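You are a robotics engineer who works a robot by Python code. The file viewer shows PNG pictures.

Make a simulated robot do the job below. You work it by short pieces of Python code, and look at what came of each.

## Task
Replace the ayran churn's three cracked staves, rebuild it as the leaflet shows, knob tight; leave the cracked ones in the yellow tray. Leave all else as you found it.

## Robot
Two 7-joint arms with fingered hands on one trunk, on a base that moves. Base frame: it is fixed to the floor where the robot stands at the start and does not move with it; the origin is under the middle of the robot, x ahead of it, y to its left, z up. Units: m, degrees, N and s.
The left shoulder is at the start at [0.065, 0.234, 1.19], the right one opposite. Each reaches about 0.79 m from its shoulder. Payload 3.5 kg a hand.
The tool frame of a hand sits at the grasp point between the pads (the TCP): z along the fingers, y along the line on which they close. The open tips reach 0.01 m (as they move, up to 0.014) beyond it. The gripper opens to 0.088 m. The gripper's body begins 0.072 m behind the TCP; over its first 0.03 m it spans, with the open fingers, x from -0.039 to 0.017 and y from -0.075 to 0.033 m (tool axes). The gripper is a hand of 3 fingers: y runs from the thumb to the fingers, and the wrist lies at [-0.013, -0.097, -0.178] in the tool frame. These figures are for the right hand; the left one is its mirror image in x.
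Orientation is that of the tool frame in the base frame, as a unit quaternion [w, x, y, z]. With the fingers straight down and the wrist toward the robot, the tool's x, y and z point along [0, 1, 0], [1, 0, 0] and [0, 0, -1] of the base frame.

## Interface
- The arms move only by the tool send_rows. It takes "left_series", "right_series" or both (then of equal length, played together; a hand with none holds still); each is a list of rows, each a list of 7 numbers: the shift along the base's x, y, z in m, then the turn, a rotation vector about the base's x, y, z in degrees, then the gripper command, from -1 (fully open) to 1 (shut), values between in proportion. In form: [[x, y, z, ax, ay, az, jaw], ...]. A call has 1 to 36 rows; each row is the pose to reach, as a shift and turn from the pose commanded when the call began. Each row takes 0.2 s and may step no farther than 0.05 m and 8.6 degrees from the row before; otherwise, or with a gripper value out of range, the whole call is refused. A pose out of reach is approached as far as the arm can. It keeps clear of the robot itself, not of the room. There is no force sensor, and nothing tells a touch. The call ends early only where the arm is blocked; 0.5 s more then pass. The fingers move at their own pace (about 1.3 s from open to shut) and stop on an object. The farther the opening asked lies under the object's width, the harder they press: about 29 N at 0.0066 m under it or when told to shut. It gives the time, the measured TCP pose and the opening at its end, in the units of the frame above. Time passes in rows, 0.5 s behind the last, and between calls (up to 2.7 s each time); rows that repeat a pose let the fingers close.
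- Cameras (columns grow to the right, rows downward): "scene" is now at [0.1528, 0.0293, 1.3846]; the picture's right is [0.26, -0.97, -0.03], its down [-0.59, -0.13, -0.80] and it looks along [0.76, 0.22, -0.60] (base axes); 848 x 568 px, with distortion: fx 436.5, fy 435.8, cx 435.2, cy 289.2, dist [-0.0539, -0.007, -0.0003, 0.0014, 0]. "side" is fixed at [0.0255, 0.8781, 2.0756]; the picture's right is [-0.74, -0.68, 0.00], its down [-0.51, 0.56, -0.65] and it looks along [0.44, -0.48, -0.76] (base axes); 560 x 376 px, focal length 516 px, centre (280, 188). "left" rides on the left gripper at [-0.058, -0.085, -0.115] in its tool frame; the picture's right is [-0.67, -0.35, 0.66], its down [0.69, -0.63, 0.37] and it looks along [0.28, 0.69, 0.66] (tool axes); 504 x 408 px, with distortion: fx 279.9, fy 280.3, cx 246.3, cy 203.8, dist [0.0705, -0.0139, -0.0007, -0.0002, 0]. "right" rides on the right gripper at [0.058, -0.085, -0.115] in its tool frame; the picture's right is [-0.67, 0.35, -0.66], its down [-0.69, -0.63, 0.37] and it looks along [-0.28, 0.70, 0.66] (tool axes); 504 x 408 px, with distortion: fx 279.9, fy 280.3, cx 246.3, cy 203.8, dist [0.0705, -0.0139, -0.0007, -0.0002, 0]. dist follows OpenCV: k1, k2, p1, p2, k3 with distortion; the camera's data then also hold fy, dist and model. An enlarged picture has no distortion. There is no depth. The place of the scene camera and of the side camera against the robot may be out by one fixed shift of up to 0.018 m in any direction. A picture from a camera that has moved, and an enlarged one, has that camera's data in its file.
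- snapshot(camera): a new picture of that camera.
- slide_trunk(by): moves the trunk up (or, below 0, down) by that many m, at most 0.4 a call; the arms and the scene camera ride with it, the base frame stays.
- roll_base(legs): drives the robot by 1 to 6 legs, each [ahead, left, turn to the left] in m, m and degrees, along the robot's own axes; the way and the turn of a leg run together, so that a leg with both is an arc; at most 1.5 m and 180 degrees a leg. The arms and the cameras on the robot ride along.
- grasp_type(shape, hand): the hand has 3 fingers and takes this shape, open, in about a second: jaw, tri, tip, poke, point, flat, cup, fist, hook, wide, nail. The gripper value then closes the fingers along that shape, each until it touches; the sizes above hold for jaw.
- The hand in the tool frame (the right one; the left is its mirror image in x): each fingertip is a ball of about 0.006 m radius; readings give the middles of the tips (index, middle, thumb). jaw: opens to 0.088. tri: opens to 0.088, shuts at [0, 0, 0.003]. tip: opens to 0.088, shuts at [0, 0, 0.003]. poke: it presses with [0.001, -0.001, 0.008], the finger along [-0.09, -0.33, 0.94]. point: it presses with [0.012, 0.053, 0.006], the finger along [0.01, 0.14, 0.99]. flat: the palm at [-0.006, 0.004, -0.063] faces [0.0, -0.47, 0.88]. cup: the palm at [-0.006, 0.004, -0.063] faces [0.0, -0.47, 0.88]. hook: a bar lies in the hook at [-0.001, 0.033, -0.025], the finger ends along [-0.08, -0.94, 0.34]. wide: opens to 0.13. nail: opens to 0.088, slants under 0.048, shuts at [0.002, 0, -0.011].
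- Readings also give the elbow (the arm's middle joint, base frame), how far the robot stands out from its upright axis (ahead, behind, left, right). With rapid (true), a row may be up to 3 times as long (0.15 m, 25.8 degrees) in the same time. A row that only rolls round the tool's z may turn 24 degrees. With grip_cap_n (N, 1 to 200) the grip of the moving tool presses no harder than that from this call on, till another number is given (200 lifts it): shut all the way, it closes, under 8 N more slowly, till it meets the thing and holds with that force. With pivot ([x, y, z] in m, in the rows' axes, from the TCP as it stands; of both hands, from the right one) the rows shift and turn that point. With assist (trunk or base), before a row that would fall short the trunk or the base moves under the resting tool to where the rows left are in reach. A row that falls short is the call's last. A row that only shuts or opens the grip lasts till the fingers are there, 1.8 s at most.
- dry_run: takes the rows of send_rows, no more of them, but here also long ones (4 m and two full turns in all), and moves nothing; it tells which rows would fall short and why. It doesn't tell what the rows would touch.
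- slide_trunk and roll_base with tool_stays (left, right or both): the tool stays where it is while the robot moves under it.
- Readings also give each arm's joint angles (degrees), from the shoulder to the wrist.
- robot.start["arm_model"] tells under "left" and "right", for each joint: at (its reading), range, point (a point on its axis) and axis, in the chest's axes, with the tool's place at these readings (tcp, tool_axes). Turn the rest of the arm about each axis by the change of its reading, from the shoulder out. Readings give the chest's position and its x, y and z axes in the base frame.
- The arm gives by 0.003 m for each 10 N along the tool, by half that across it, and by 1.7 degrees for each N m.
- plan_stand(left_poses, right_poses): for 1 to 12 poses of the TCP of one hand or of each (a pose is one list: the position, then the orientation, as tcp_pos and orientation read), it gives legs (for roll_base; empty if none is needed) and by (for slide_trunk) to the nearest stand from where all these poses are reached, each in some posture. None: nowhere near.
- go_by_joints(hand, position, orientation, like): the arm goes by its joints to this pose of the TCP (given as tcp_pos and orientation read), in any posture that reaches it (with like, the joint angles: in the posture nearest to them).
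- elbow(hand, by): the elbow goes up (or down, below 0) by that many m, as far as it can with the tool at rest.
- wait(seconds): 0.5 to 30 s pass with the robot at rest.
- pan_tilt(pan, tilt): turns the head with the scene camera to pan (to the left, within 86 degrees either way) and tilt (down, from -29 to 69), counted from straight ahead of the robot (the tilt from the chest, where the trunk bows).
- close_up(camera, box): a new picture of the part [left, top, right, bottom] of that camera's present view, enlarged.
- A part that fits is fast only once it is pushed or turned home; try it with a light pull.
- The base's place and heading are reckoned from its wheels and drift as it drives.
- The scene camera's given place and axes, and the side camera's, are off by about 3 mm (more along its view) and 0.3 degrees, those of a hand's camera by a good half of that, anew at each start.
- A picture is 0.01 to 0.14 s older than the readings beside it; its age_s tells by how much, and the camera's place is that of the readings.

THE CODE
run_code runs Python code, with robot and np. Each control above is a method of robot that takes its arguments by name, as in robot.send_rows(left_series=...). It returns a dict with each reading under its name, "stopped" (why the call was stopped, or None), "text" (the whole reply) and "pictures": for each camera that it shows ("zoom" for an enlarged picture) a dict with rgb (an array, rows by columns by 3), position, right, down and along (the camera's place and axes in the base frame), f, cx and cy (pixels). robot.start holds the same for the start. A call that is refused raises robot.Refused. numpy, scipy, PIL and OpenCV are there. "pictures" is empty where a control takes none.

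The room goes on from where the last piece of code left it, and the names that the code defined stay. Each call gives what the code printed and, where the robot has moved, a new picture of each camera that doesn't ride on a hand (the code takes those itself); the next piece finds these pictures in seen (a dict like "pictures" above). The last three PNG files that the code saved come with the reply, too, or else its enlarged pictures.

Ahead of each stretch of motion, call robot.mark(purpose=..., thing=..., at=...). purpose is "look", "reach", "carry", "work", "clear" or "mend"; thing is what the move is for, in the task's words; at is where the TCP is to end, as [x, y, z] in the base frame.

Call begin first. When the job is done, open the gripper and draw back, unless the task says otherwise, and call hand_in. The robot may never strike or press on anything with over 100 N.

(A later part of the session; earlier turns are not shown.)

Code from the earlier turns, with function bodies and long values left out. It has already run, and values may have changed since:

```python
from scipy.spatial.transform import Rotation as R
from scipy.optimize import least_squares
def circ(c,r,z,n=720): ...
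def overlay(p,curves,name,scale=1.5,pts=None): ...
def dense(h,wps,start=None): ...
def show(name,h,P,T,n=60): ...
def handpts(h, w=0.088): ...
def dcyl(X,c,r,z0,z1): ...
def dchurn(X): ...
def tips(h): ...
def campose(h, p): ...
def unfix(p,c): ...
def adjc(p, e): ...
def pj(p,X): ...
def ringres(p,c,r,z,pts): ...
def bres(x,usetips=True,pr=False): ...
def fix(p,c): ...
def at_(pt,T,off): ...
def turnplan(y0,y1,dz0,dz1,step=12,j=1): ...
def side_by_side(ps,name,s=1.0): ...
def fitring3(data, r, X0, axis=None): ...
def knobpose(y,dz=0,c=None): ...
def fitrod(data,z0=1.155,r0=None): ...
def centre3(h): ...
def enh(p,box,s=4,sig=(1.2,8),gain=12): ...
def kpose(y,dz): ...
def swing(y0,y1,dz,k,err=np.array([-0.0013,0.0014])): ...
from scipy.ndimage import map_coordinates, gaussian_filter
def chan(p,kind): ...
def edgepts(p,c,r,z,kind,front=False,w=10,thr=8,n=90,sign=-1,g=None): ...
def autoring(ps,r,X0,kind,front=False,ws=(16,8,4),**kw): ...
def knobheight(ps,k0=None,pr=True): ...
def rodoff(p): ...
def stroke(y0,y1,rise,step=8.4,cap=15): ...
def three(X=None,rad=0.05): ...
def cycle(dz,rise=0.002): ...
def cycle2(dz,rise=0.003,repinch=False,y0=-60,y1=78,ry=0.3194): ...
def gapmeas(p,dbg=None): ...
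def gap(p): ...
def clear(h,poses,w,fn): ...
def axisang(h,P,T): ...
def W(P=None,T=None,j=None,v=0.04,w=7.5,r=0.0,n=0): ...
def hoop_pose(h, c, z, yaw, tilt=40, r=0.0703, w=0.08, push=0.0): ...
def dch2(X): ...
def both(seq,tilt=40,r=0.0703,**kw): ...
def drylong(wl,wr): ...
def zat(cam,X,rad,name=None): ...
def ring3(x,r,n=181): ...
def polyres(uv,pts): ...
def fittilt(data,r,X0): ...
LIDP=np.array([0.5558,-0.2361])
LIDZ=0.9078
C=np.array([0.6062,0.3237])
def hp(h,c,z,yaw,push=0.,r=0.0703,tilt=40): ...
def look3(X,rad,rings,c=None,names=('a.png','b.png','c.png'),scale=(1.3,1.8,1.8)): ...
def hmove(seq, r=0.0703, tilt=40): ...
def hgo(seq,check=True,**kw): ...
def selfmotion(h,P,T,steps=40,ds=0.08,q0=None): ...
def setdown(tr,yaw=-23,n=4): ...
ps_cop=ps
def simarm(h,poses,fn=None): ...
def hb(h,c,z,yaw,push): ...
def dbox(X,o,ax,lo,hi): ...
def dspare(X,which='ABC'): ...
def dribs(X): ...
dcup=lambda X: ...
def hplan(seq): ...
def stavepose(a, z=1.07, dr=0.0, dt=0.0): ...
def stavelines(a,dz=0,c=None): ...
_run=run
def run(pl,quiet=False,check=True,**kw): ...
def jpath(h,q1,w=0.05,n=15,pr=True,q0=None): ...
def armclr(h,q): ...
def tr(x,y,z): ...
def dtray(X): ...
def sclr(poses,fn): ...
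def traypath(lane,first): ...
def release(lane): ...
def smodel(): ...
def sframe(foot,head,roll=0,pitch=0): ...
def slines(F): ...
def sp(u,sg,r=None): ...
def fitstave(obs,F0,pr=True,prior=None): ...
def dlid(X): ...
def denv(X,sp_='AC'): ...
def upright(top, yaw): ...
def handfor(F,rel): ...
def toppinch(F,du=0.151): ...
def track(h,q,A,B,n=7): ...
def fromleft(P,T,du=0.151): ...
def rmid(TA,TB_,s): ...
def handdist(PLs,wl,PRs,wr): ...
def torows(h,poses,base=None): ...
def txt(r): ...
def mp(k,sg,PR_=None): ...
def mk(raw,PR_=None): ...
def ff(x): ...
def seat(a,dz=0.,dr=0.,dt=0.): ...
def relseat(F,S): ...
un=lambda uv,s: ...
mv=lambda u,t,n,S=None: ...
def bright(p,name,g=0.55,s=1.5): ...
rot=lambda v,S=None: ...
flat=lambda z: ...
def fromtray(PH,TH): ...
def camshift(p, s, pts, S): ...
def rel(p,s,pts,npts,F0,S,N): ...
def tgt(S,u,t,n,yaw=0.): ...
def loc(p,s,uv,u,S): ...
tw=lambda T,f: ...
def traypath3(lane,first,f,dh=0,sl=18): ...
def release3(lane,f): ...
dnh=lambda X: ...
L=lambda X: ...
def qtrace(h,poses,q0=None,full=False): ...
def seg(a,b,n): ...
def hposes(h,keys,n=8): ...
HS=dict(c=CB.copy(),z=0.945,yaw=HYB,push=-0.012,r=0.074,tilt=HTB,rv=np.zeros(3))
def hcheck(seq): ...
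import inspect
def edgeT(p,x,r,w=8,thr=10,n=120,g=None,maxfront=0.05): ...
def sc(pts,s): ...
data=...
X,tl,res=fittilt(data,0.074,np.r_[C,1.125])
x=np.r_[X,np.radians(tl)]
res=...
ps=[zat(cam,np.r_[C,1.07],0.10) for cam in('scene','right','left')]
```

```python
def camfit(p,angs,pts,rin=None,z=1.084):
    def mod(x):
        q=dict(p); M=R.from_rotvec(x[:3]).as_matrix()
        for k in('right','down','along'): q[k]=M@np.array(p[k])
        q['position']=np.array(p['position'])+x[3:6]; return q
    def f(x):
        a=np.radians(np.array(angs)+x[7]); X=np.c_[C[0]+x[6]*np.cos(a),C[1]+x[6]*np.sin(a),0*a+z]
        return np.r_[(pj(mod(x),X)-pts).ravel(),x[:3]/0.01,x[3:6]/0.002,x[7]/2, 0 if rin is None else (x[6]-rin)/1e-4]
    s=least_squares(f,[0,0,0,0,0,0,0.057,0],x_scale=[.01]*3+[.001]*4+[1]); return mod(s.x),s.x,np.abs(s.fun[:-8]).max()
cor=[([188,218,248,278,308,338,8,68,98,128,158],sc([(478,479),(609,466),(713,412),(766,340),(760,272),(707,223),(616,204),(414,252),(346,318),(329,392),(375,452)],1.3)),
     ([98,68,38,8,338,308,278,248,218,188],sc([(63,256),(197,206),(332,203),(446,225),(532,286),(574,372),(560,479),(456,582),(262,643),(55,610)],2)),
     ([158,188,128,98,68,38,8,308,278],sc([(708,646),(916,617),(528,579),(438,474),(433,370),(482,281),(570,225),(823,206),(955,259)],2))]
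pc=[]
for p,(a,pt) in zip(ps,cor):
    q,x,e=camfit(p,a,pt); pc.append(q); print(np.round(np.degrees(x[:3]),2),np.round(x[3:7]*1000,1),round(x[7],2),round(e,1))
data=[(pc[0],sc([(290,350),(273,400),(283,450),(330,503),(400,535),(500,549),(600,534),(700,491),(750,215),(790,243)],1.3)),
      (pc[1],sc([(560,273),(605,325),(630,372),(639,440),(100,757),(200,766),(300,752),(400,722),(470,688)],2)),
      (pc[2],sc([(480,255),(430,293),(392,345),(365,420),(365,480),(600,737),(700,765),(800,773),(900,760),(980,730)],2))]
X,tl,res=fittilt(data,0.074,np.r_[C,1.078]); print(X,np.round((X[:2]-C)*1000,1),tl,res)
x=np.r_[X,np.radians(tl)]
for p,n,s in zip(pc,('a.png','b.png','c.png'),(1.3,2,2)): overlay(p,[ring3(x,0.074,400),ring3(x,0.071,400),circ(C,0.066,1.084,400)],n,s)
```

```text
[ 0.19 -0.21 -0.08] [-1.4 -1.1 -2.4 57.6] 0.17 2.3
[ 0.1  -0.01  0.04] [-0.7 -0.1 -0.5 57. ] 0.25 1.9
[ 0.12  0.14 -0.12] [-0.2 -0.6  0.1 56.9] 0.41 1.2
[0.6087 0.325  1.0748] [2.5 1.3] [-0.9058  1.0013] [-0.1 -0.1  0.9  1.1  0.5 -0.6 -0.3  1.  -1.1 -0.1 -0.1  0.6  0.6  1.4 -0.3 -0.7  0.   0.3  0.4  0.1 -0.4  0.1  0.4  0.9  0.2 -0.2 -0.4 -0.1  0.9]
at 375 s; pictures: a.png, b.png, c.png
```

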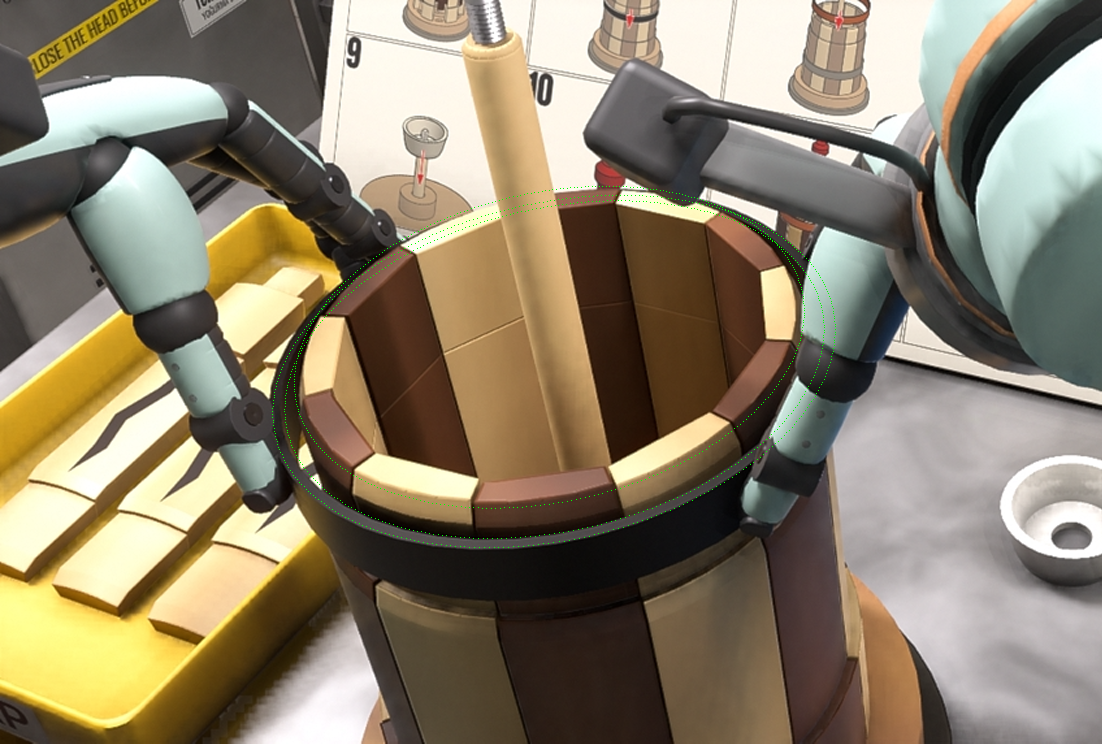

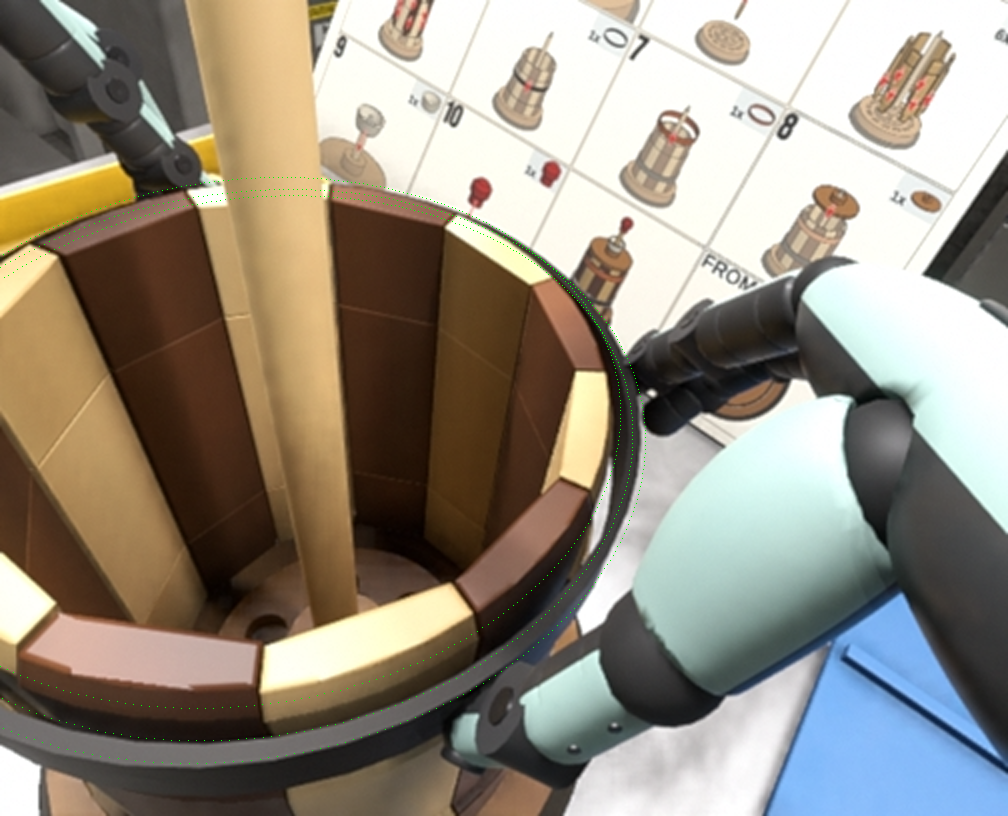

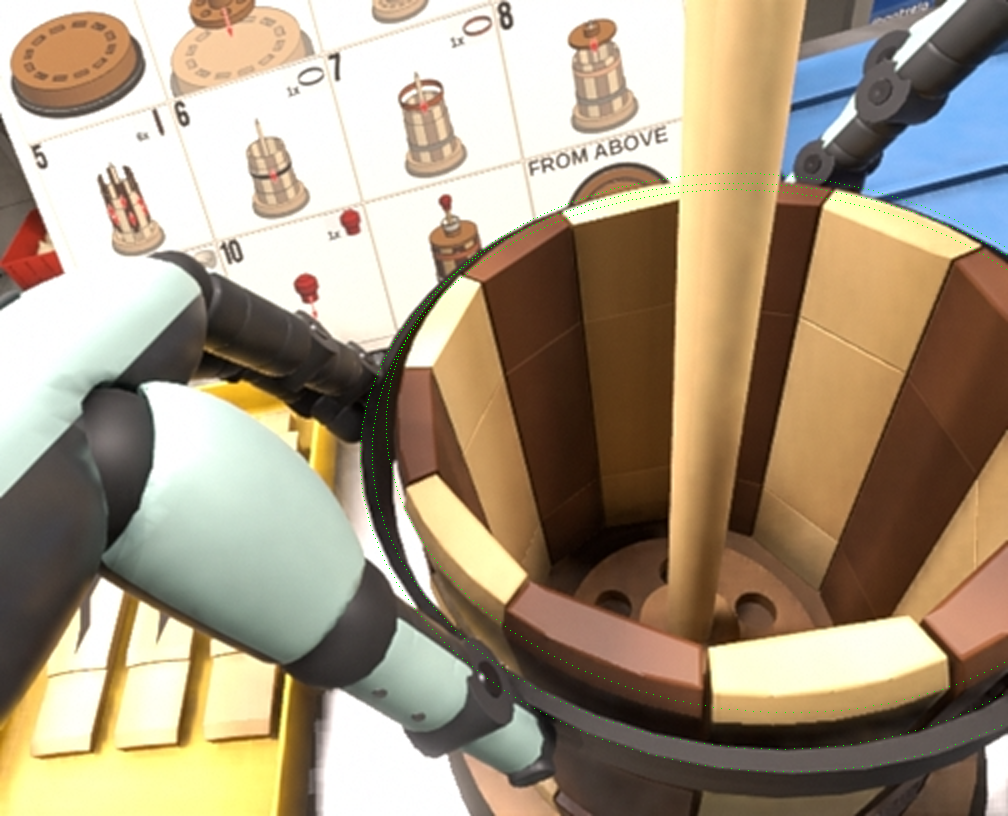

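```python
hgo([dict(c=C+[-0.0003,-0.003],z=1.063,rv=np.radians([2.0,-1.6,0]),v=0.002),dict(z=1.04,v=0.004)])
ps=[zat(cam,np.r_[C,1.05],0.10) for cam in('scene','right','left')]
for p,n,s in zip(ps,('a.png','b.png','c.png'),(1.3,2,2)): bright(p,n,0.6,s)
print(tips('left'),tips('right'))
```

```text
left P [0.5929 0.3864 1.043 ] err mm [-2.4  5.2  0.2] deg [0.1 0.2 0.6] w 0.0783 q [27.9, 32.2, 23.2, 128.0, 99.7, -137.7, 92.7] elb [0.328, 0.4794, 0.9474]
right P [0.6167 0.259  1.0387] err mm [ 0.  -1.2 -0.5] deg [-0.2 -0.  -0.1] w 0.0729 q [98.9, 23.1, -77.6, 95.2, 70.3, -69.3, 128.0] elb [0.5073, -0.1401, 1.2072]
squeeze mm 6.7 0.0783 0.0729
[[0.6387 0.3945 1.0419]
 [0.632  0.4025 1.036 ]
 [0.5461 0.3777 1.0389]] [[0.6616 0.2711 1.0396]
 [0.6632 0.2583 1.0324]
 [0.5725 0.2531 1.0361]]
at 377 s; pictures: scene, side, a.png, b.png, c.png
```

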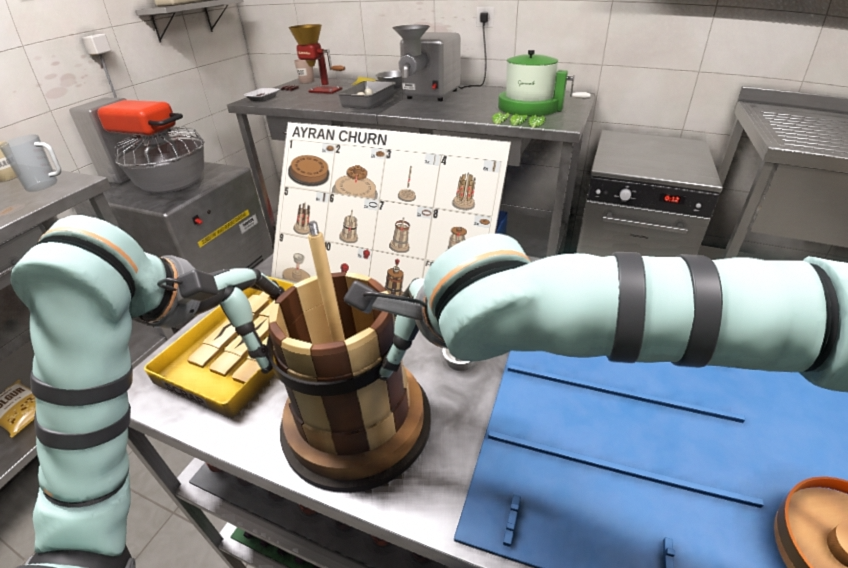

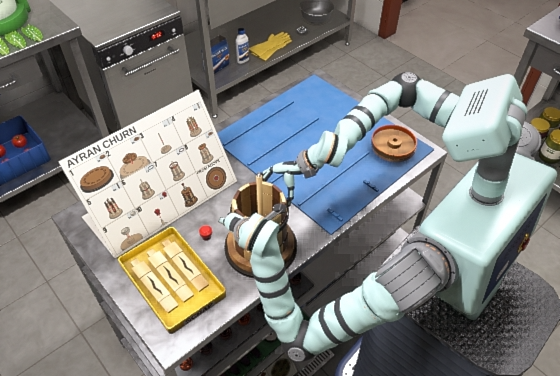

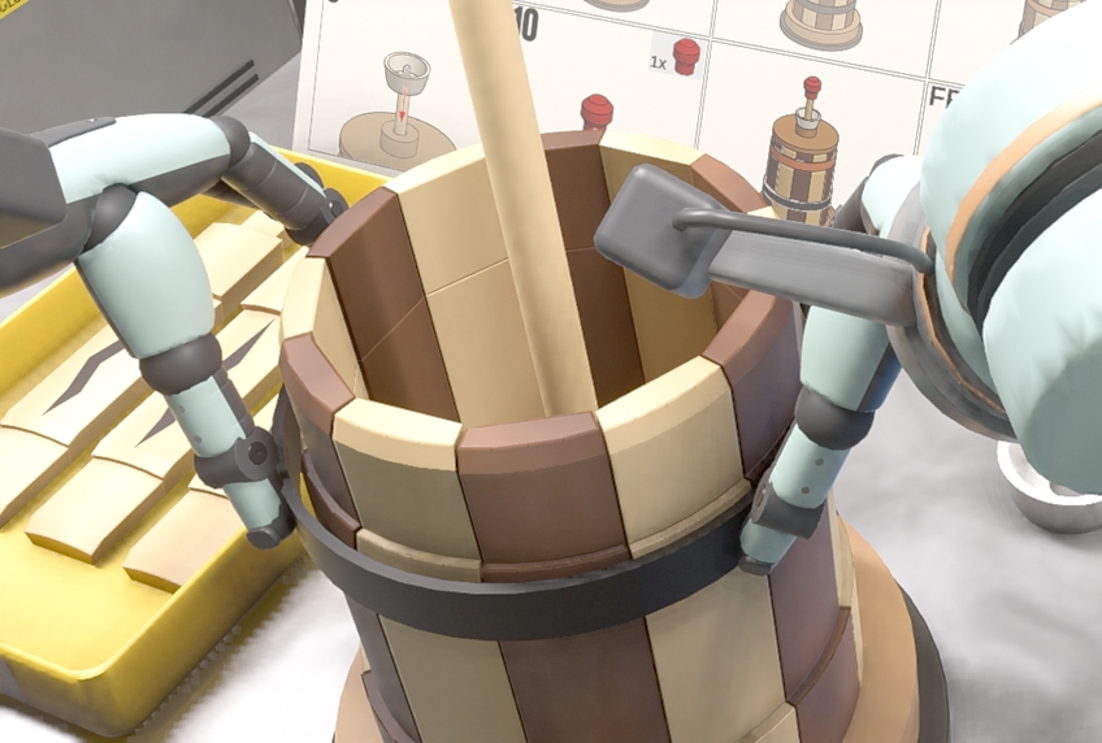

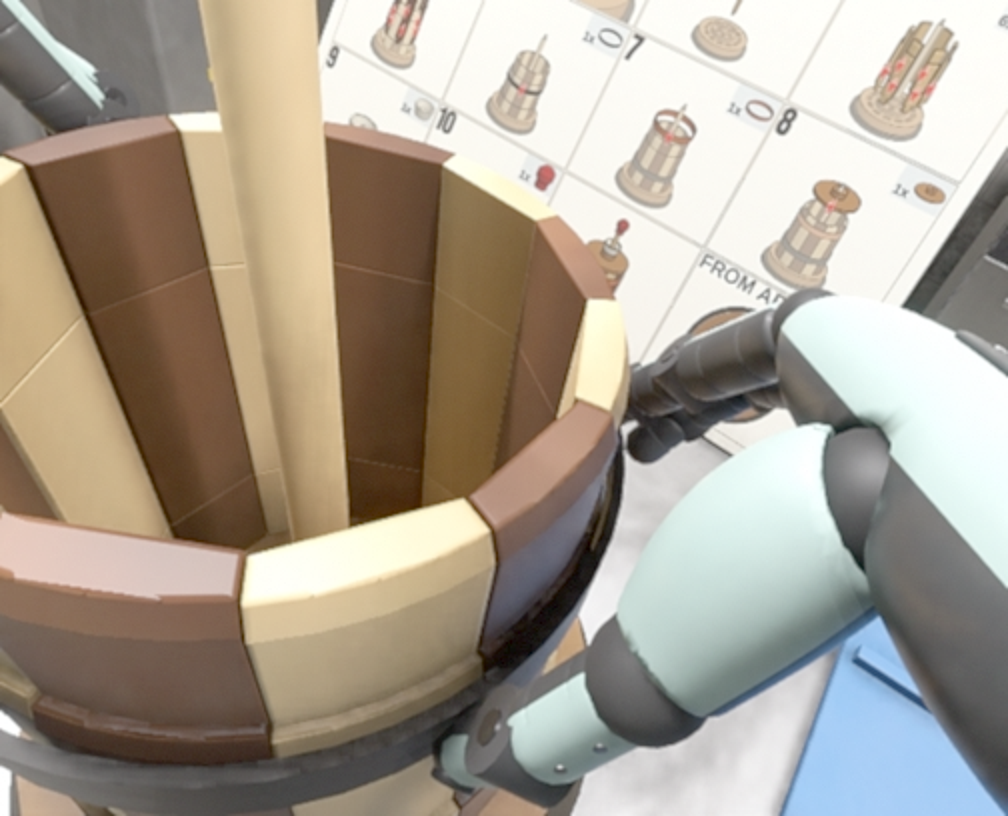

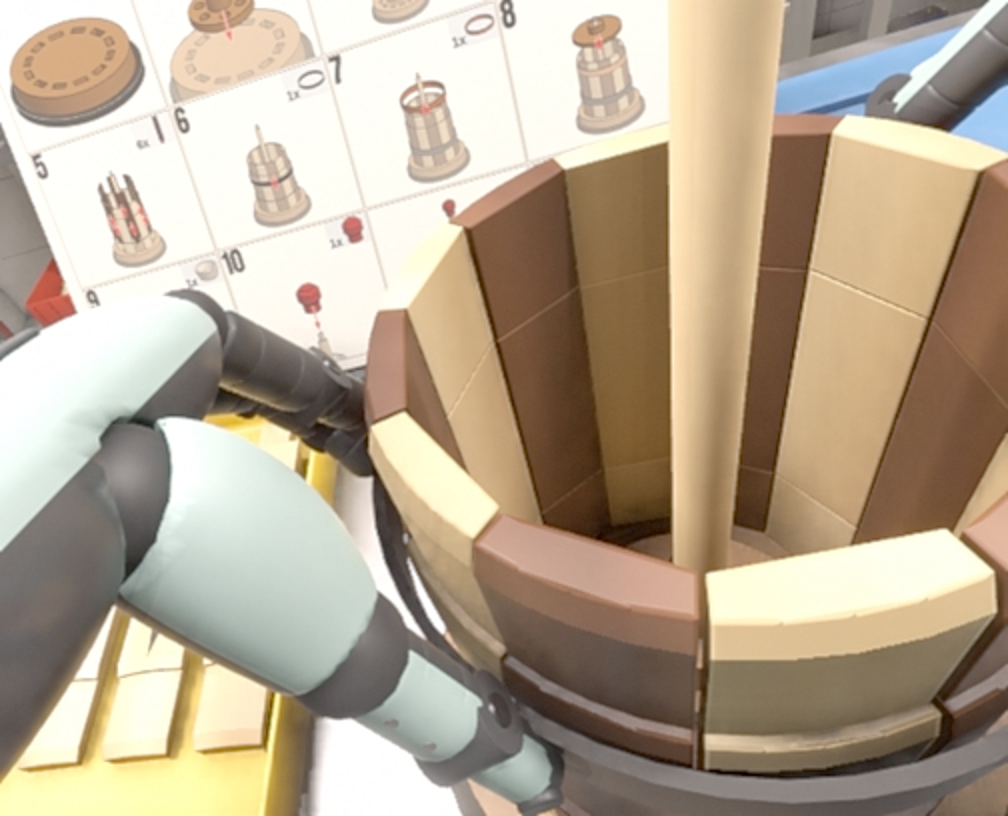

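```python
cor=[([188,218,248,278,8,338,68,98,128,158],sc([(463,424),(595,412),(702,355),(757,288),(600,146),(693,163),(397,193),(326,258),(310,335),(357,397)],1.3)),
     ([98,68,8,338,308,278,248,218],sc([(22,165),(177,130),(443,165),(538,222),(587,298),(575,400),(467,498),(247,553)],2)),
     ([158,188,128,98,68,38,8,308,278],sc([(704,572),(950,530),(500,512),(408,411),(407,310),(465,227),(563,170),(833,132),(978,170)],2))]
pc=[]
for p,(a,pt) in zip(ps,cor):
    q,x,e=camfit(p,a,pt,0.057); pc.append(q); print(np.round(np.degrees(x[:3]),2),np.round(x[3:7]*1000,1),round(x[7],2),round(e,1))
data=[(pc[0],sc([(272,430),(283,490),(330,548),(400,578),(500,594),(600,580),(700,537),(745,505)],1.3)),
      (pc[1],sc([(622,470),(612,530),(100,777),(200,787),(300,777),(400,747)],2)),
      (pc[2],sc([(373,500),(385,555),(600,765),(700,793),(800,803),(900,793),(980,767)],2))]
X,tl,res=fittilt(data,0.074,np.r_[C,1.048]); print(X,np.round((X[:2]-C)*1000,1),tl,res)
x=np.r_[X,np.radians(tl)]
for p,n,s in zip(pc,('a.png','b.png','c.png'),(1.3,2,2)): overlay(p,[ring3(x,0.074,400),ring3(x,0.071,400),circ(C,0.066,1.084,400),circ(C,0.069,1.047,400)],n,s)
```

```text
[-0.3  -0.47  0.23] [-0.7  0.2 -2.6 57. ] 0.69 2.8
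[-0.44 -0.05  0.07] [-1.1  0.2  0.2 57. ] 0.95 1.5
[-0.14  0.06 -0.08] [ 0.5 -0.5  0.6 57. ] 0.63 1.4
[0.6044 0.3242 1.0471] [-1.8  0.5] [-0.6599  0.9085] [ 0.4  1.1  0.4  0.8 -0.4 -0.4  0.6  1.1  0.4  0.8  1.5  0.2 -0.6 -1.  -0.5  0.4 -0.  -0.  -0.4 -0.5  0. ]
at 377 s; pictures: a.png, b.png, c.png
```

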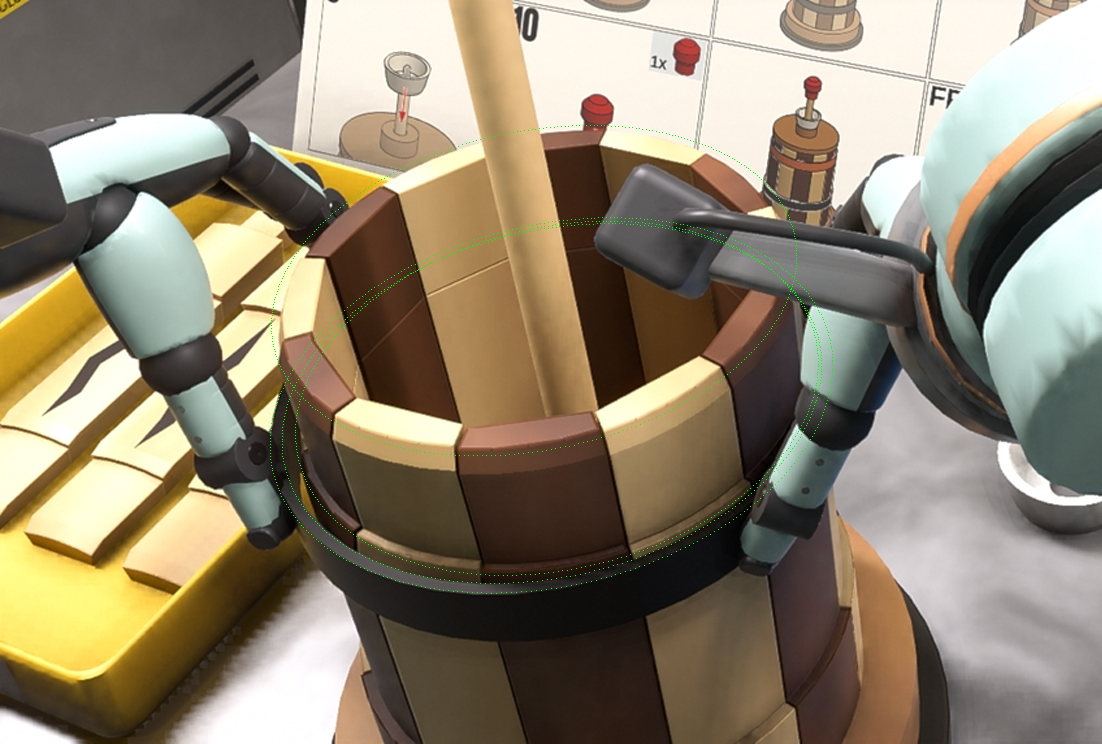

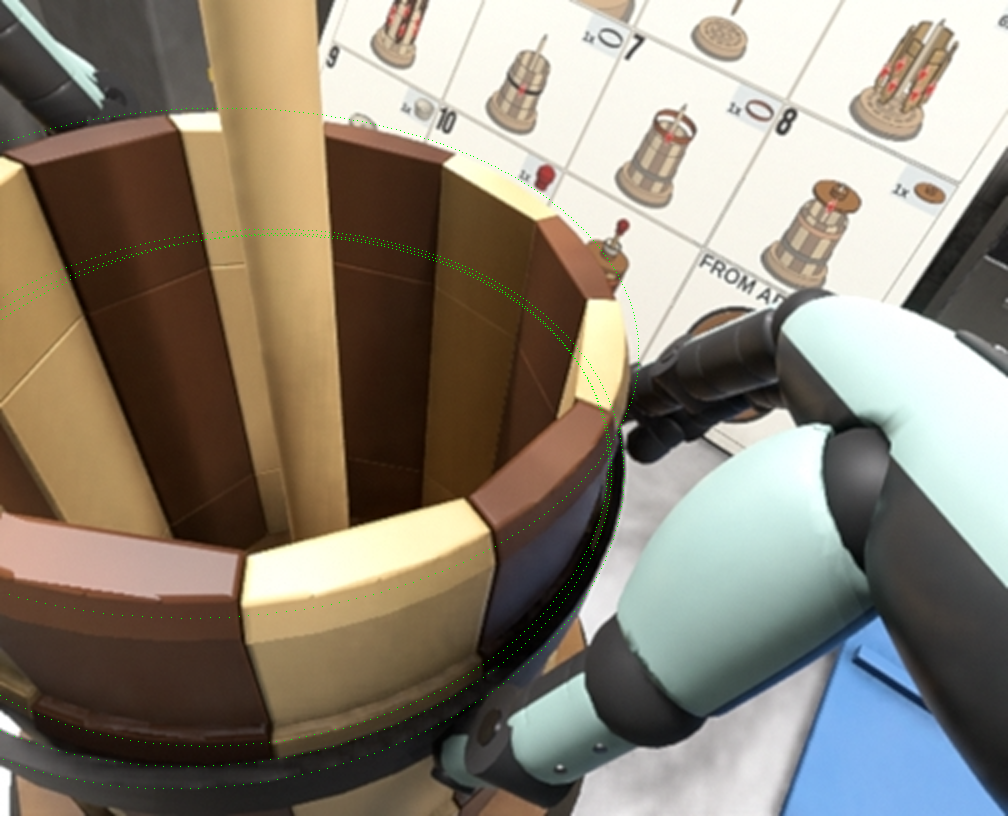

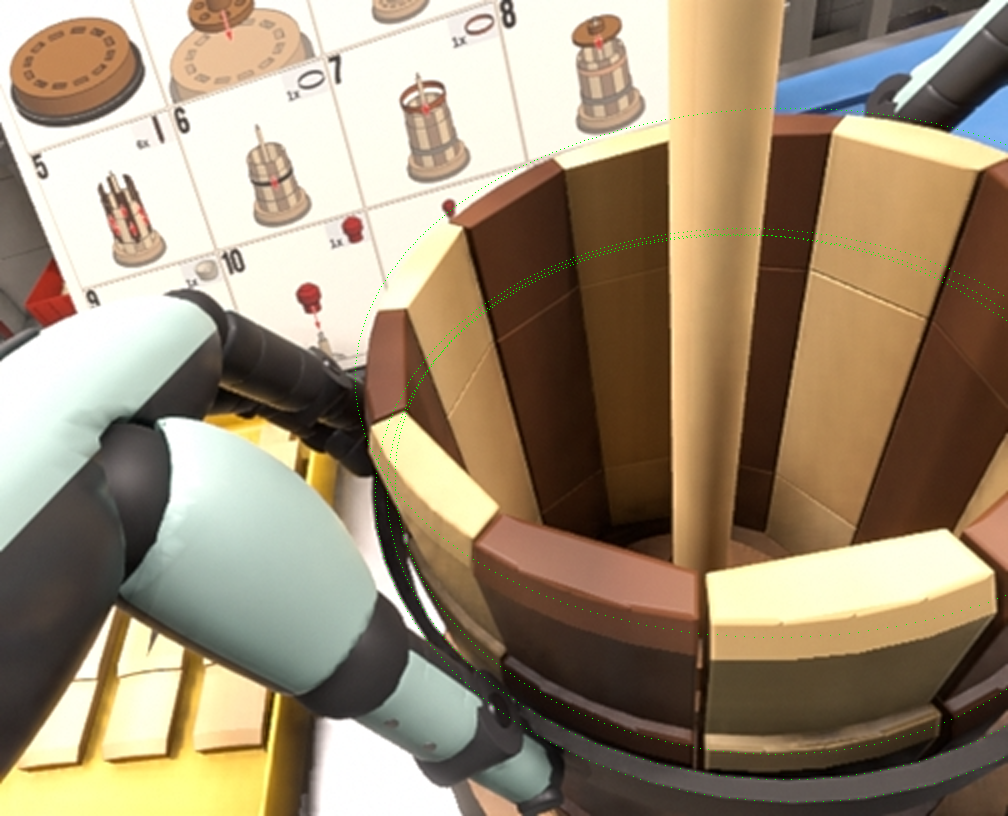

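```python
seq=[dict(c=C+[0.0008,-0.0035],z=1.02,rv=np.radians([2.4,-2.1,0]),v=0.008,k=0.003),dict(z=0.985,v=0.007,k=0.002),dict(z=0.974,v=0.003)]
hcheck(seq)
hgo(seq)
ps=[zat(cam,np.r_[C,0.98],0.10) for cam in('scene','right','left')]
for p,n,s in zip(ps,('a.png','b.png','c.png'),(1.3,2,2)): overlay(p,[circ(C,0.074,0.978,300),circ(C,0.074,0.960,300)],n,s)
print(tips('left'),tips('right'))
```

```text
12 ['every row is in reach']
left end [  22.   16.   26.  127.   82. -130.   71.] [0.3  0.41 0.9 ] j6 -137.0 -130.0 j7 89.0 j4 128.0 j2 16.0 err 0.0002 arm 0.076 hand -0.006
right end [ 91.  20. -81.  93.  59. -65. 130.] [ 0.51 -0.14  1.16] j6 -68.0 -65.0 j7 130.0 j4 95.0 j2 20.0 err 0.0002 arm 0.087 hand -0.0
left P [0.5952 0.3844 0.9769] err mm [-1.1  3.7 -0.2] deg [0.1 0.3 0.3] w 0.0782 q [22.3, 17.0, 26.2, 127.5, 83.1, -131.2, 72.6] elb [0.2978, 0.4112, 0.9042]
right P [0.6176 0.2591 0.9721] err mm [-0.2 -0.6 -0.7] deg [-0.3  0.1  0.1] w 0.0725 q [92.0, 20.5, -81.5, 93.6, 59.6, -65.5, 129.8] elb [0.5042, -0.138, 1.1653]
squeeze mm 4.4 0.0782 0.0725
[[0.641  0.3923 0.9763]
 [0.6344 0.4004 0.9704]
 [0.5484 0.376  0.9724]] [[0.6645 0.2707 0.9747]
 [0.6642 0.2585 0.9661]
 [0.5735 0.2531 0.9692]]
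at 380 s; pictures: scene, side, a.png, b.png, c.png
```

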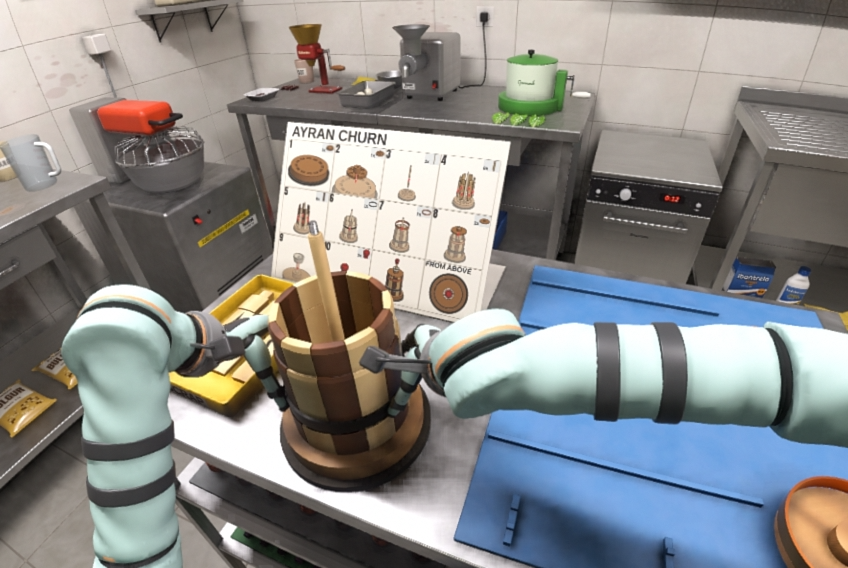

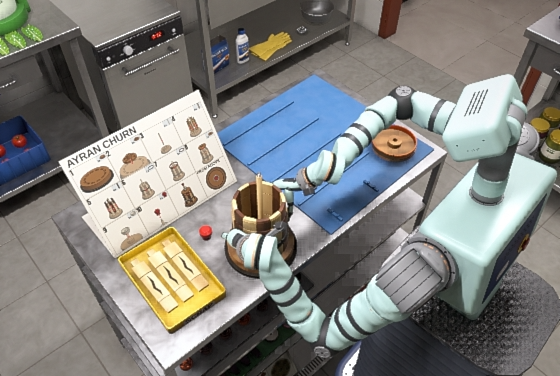

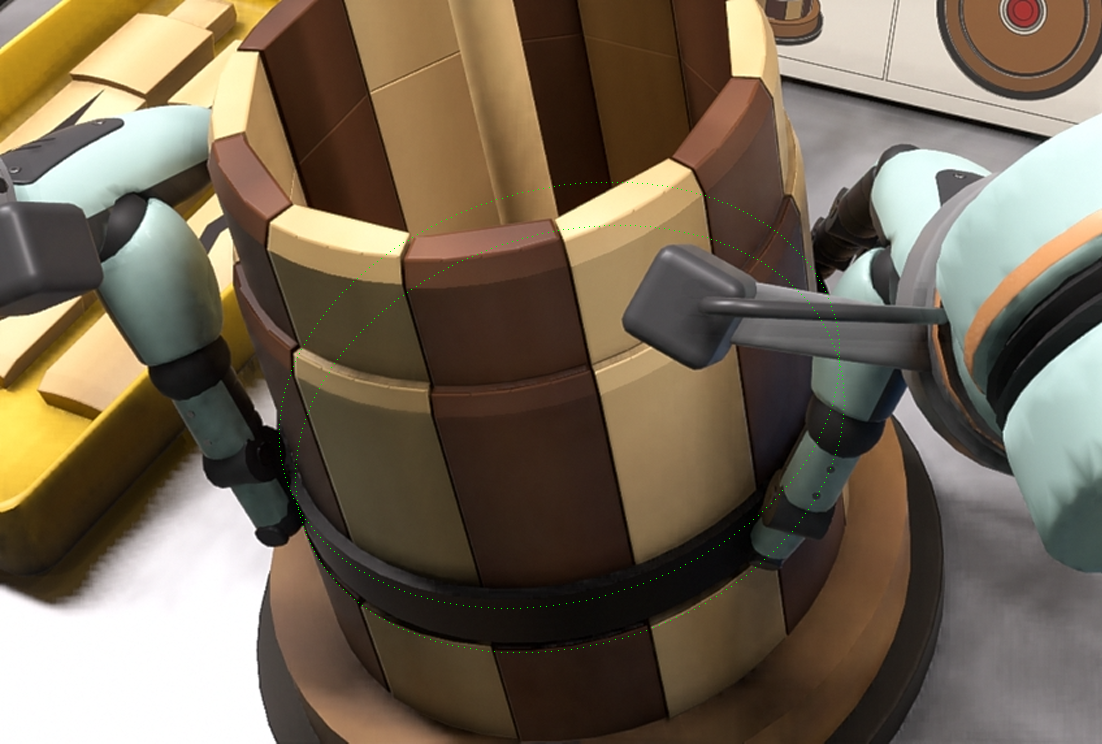

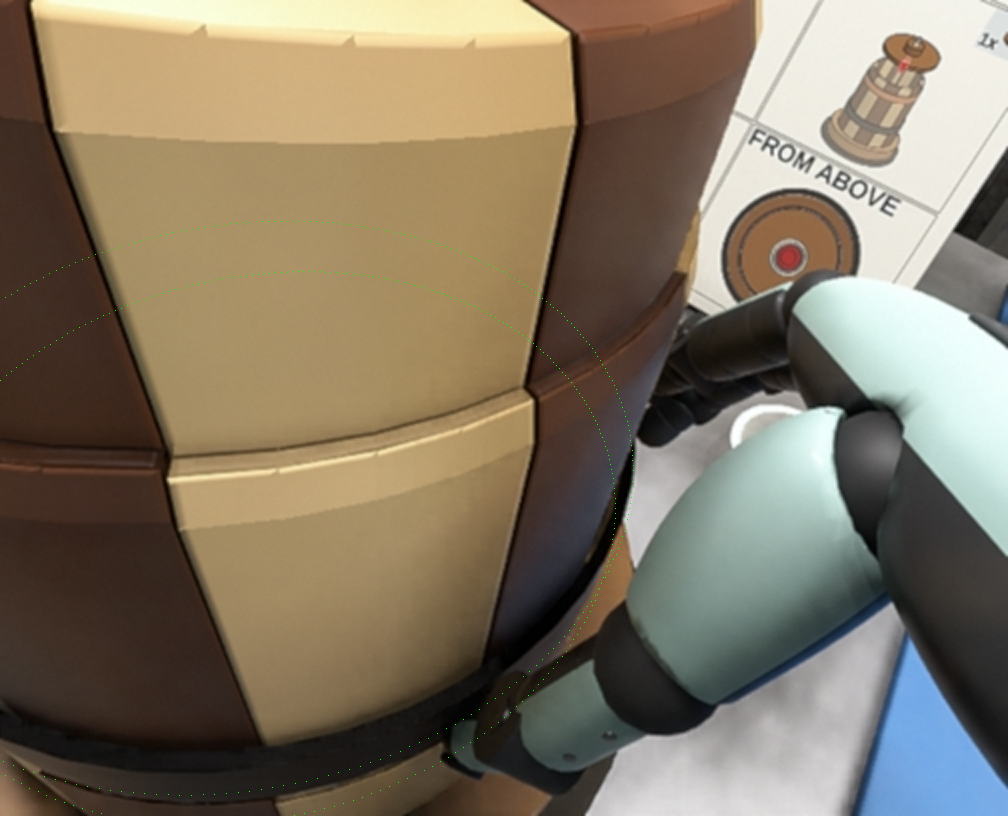

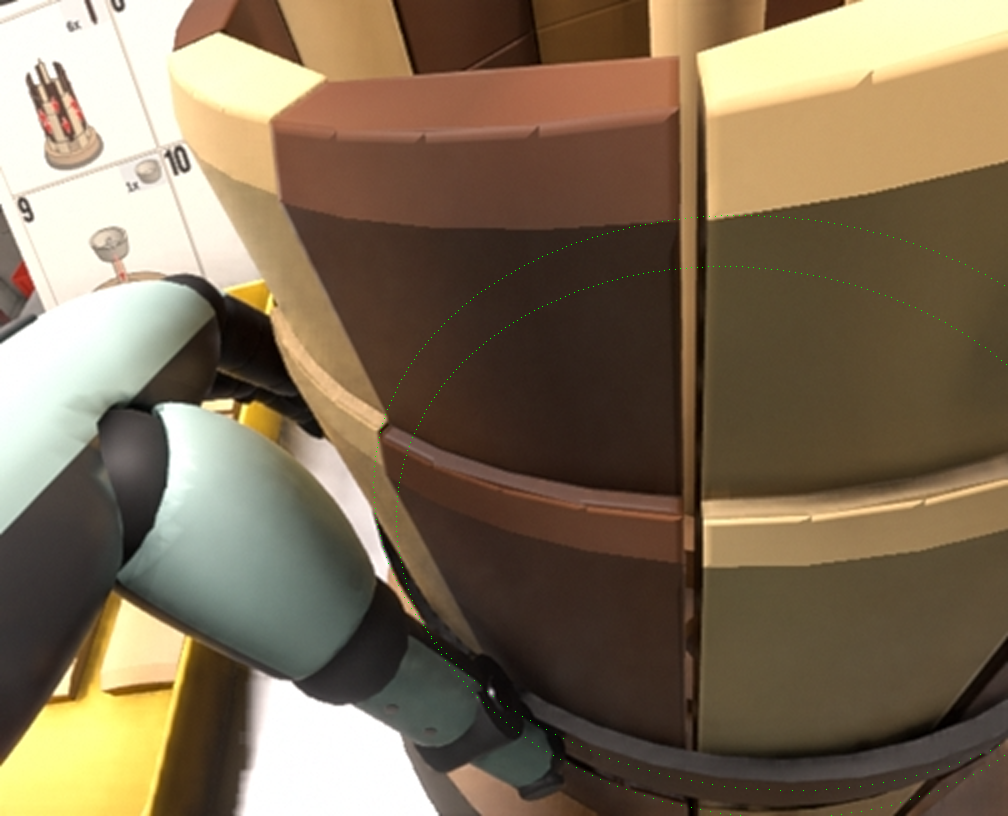

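```python
robot.mark(purpose='work',thing='black hoop',at=[float(v) for v in hp('right',HS['c'],0.967,10,0.0075,0.074,29)[0]])
hgo([dict(z=0.967,rv=np.radians([1.8,-1.6,0]),v=0.0025)])
ps=[zat(cam,np.r_[C,0.98],0.10) for cam in('scene','right','left')]
for p,n,s in zip(ps,('a.png','b.png','c.png'),(1.3,2,2)): overlay(p,[circ(C,0.074,0.978,300),circ(C,0.074,0.960,300)],n,s)
print(tips('left'),tips('right'))
```

```text
left P [0.5959 0.385  0.9689] err mm [-0.5  4.3 -0.7] deg [0.2 0.5 0.6] w 0.0782 q [21.8, 16.5, 26.1, 126.8, 82.3, -130.4, 71.9] elb [0.2951, 0.4077, 0.9024]
right P [0.6186 0.2586 0.9671] err mm [ 0.8 -1.1  0.7] deg [-0.2  0.4  0.1] w 0.0729 q [91.6, 20.2, -81.8, 92.7, 60.1, -64.8, 128.6] elb [0.5083, -0.1375, 1.1621]
squeeze mm 5.5 0.0782 0.0729
[[0.6417 0.3931 0.9676]
 [0.635  0.4011 0.9617]
 [0.5492 0.3758 0.9652]] [[0.663  0.2697 0.9673]
 [0.6651 0.258  0.9605]
 [0.5736 0.2519 0.9652]]
at 382 s; pictures: scene, side, a.png, b.png, c.png
```

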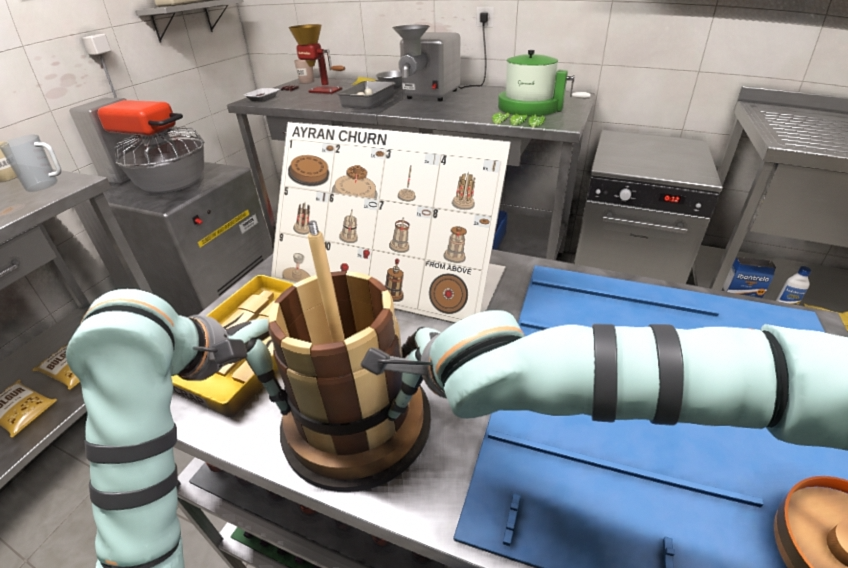

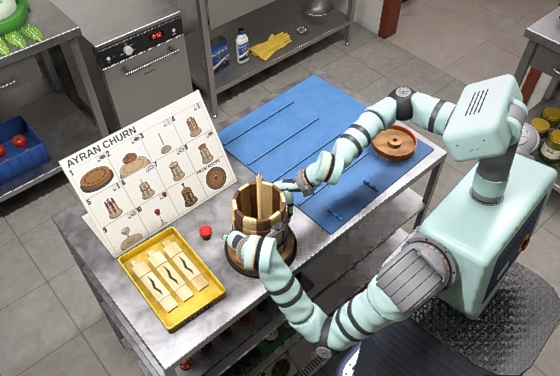

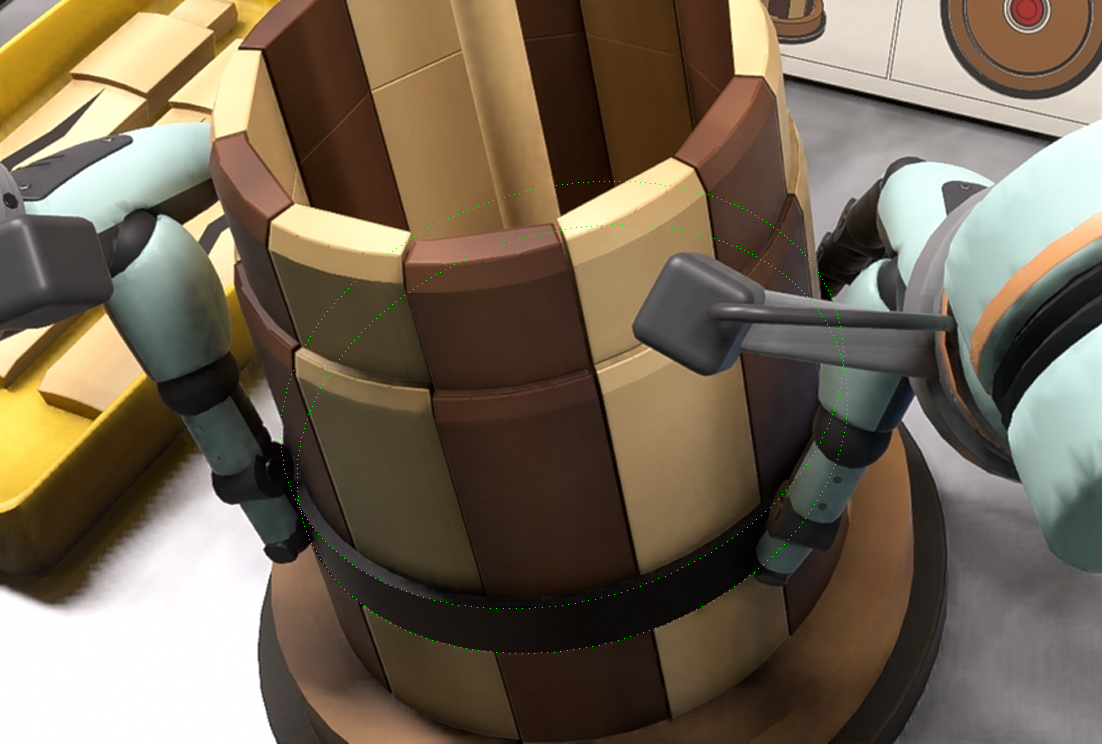

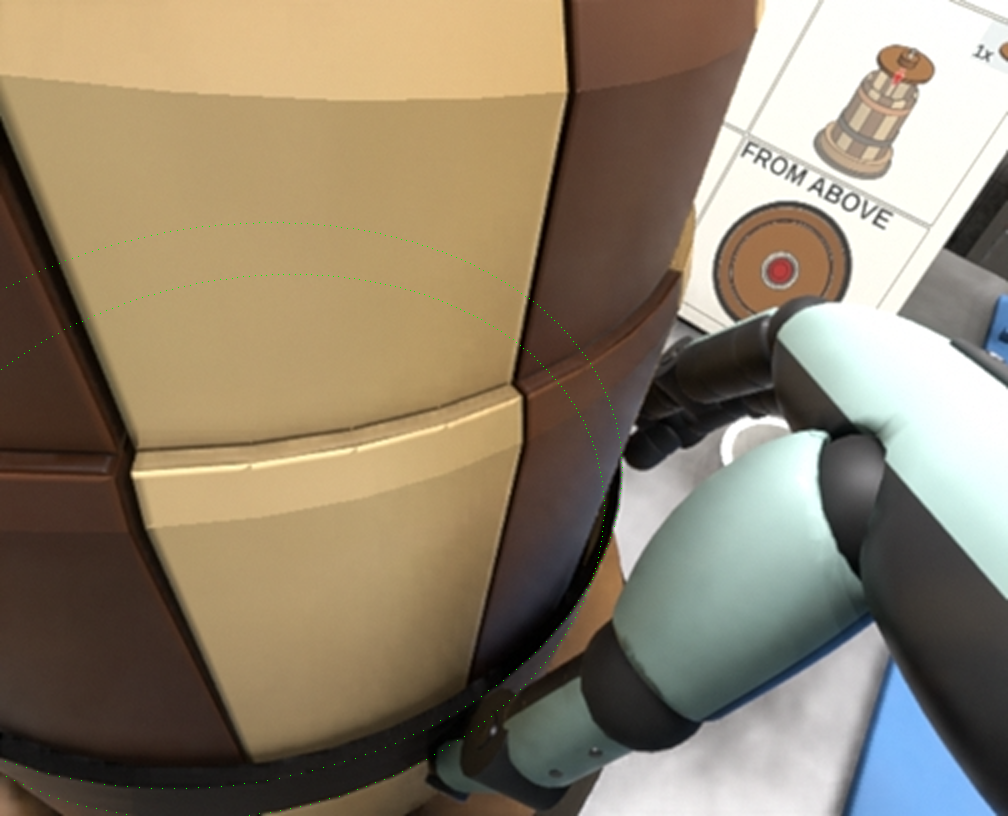

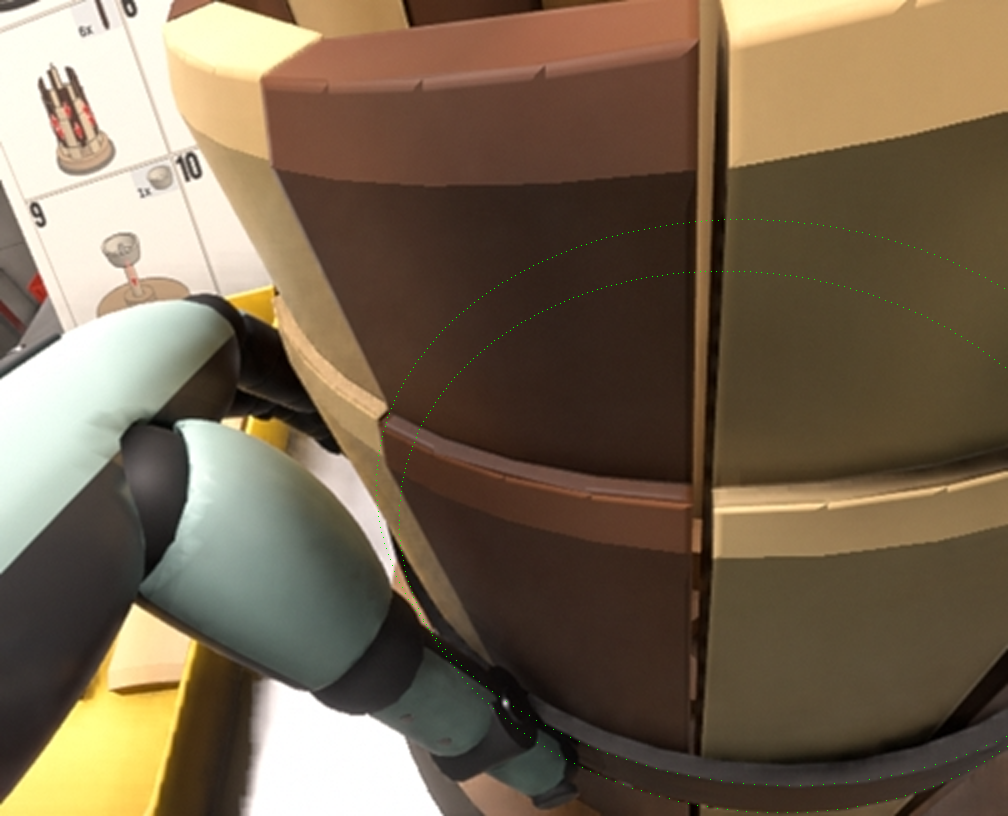

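```python
XC,n_,e_=autoring(ps_cop,0.0703,np.r_[LIDP,0.926],'red') if False else (None,None,None)
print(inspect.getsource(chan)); print(LIDP,LIDZ)
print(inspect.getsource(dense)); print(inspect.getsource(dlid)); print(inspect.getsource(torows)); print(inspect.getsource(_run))
for p,n,s in zip(ps_cop,('a.png','b.png','c.png'),(1.3,1.8,1.8)): overlay(p,[circ(LIDP,0.0703,0.926,300)],n,s)
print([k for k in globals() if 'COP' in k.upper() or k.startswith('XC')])
```

```text
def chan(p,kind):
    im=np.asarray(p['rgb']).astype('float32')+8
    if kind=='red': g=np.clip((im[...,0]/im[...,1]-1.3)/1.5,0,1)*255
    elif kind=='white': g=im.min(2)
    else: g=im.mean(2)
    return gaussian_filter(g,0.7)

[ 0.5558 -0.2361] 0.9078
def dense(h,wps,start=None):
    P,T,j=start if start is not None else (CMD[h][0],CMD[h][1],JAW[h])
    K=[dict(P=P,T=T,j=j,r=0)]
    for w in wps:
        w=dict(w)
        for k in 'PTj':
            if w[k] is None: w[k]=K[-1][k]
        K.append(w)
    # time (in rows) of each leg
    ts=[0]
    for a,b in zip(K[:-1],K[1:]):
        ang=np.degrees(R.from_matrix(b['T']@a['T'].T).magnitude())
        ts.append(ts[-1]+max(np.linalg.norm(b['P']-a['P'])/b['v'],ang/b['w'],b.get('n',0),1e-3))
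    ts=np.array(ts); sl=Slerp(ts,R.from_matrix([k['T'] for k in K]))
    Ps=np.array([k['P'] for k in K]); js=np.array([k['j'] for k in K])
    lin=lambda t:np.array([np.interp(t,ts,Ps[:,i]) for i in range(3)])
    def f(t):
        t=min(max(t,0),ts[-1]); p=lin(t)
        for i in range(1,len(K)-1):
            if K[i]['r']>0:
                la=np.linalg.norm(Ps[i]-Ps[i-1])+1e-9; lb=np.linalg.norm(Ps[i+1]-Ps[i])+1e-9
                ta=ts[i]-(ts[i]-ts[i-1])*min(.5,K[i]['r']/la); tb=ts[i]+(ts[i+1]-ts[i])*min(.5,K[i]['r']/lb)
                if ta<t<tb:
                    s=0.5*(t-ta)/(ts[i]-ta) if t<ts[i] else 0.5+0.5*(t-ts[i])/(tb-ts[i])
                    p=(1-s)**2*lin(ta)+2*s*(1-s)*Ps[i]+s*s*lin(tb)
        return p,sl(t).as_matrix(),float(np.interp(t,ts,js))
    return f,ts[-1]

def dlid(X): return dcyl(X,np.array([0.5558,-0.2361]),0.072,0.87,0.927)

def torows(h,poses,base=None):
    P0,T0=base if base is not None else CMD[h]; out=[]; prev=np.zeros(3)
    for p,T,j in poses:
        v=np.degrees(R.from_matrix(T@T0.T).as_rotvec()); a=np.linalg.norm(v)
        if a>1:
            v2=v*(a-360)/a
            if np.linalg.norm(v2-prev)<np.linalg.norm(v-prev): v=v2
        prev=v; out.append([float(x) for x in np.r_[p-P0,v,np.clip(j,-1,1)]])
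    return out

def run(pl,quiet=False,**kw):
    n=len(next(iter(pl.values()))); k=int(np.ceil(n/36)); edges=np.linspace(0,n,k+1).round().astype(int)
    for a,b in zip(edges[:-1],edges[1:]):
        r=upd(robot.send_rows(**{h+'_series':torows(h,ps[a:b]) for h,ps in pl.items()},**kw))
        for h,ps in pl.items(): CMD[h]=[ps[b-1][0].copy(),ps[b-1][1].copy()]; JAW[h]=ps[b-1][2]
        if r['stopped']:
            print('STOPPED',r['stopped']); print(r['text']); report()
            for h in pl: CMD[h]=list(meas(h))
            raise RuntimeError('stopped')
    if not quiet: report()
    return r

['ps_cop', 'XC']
at 382 s; pictures: a.png, b.png, c.png
```

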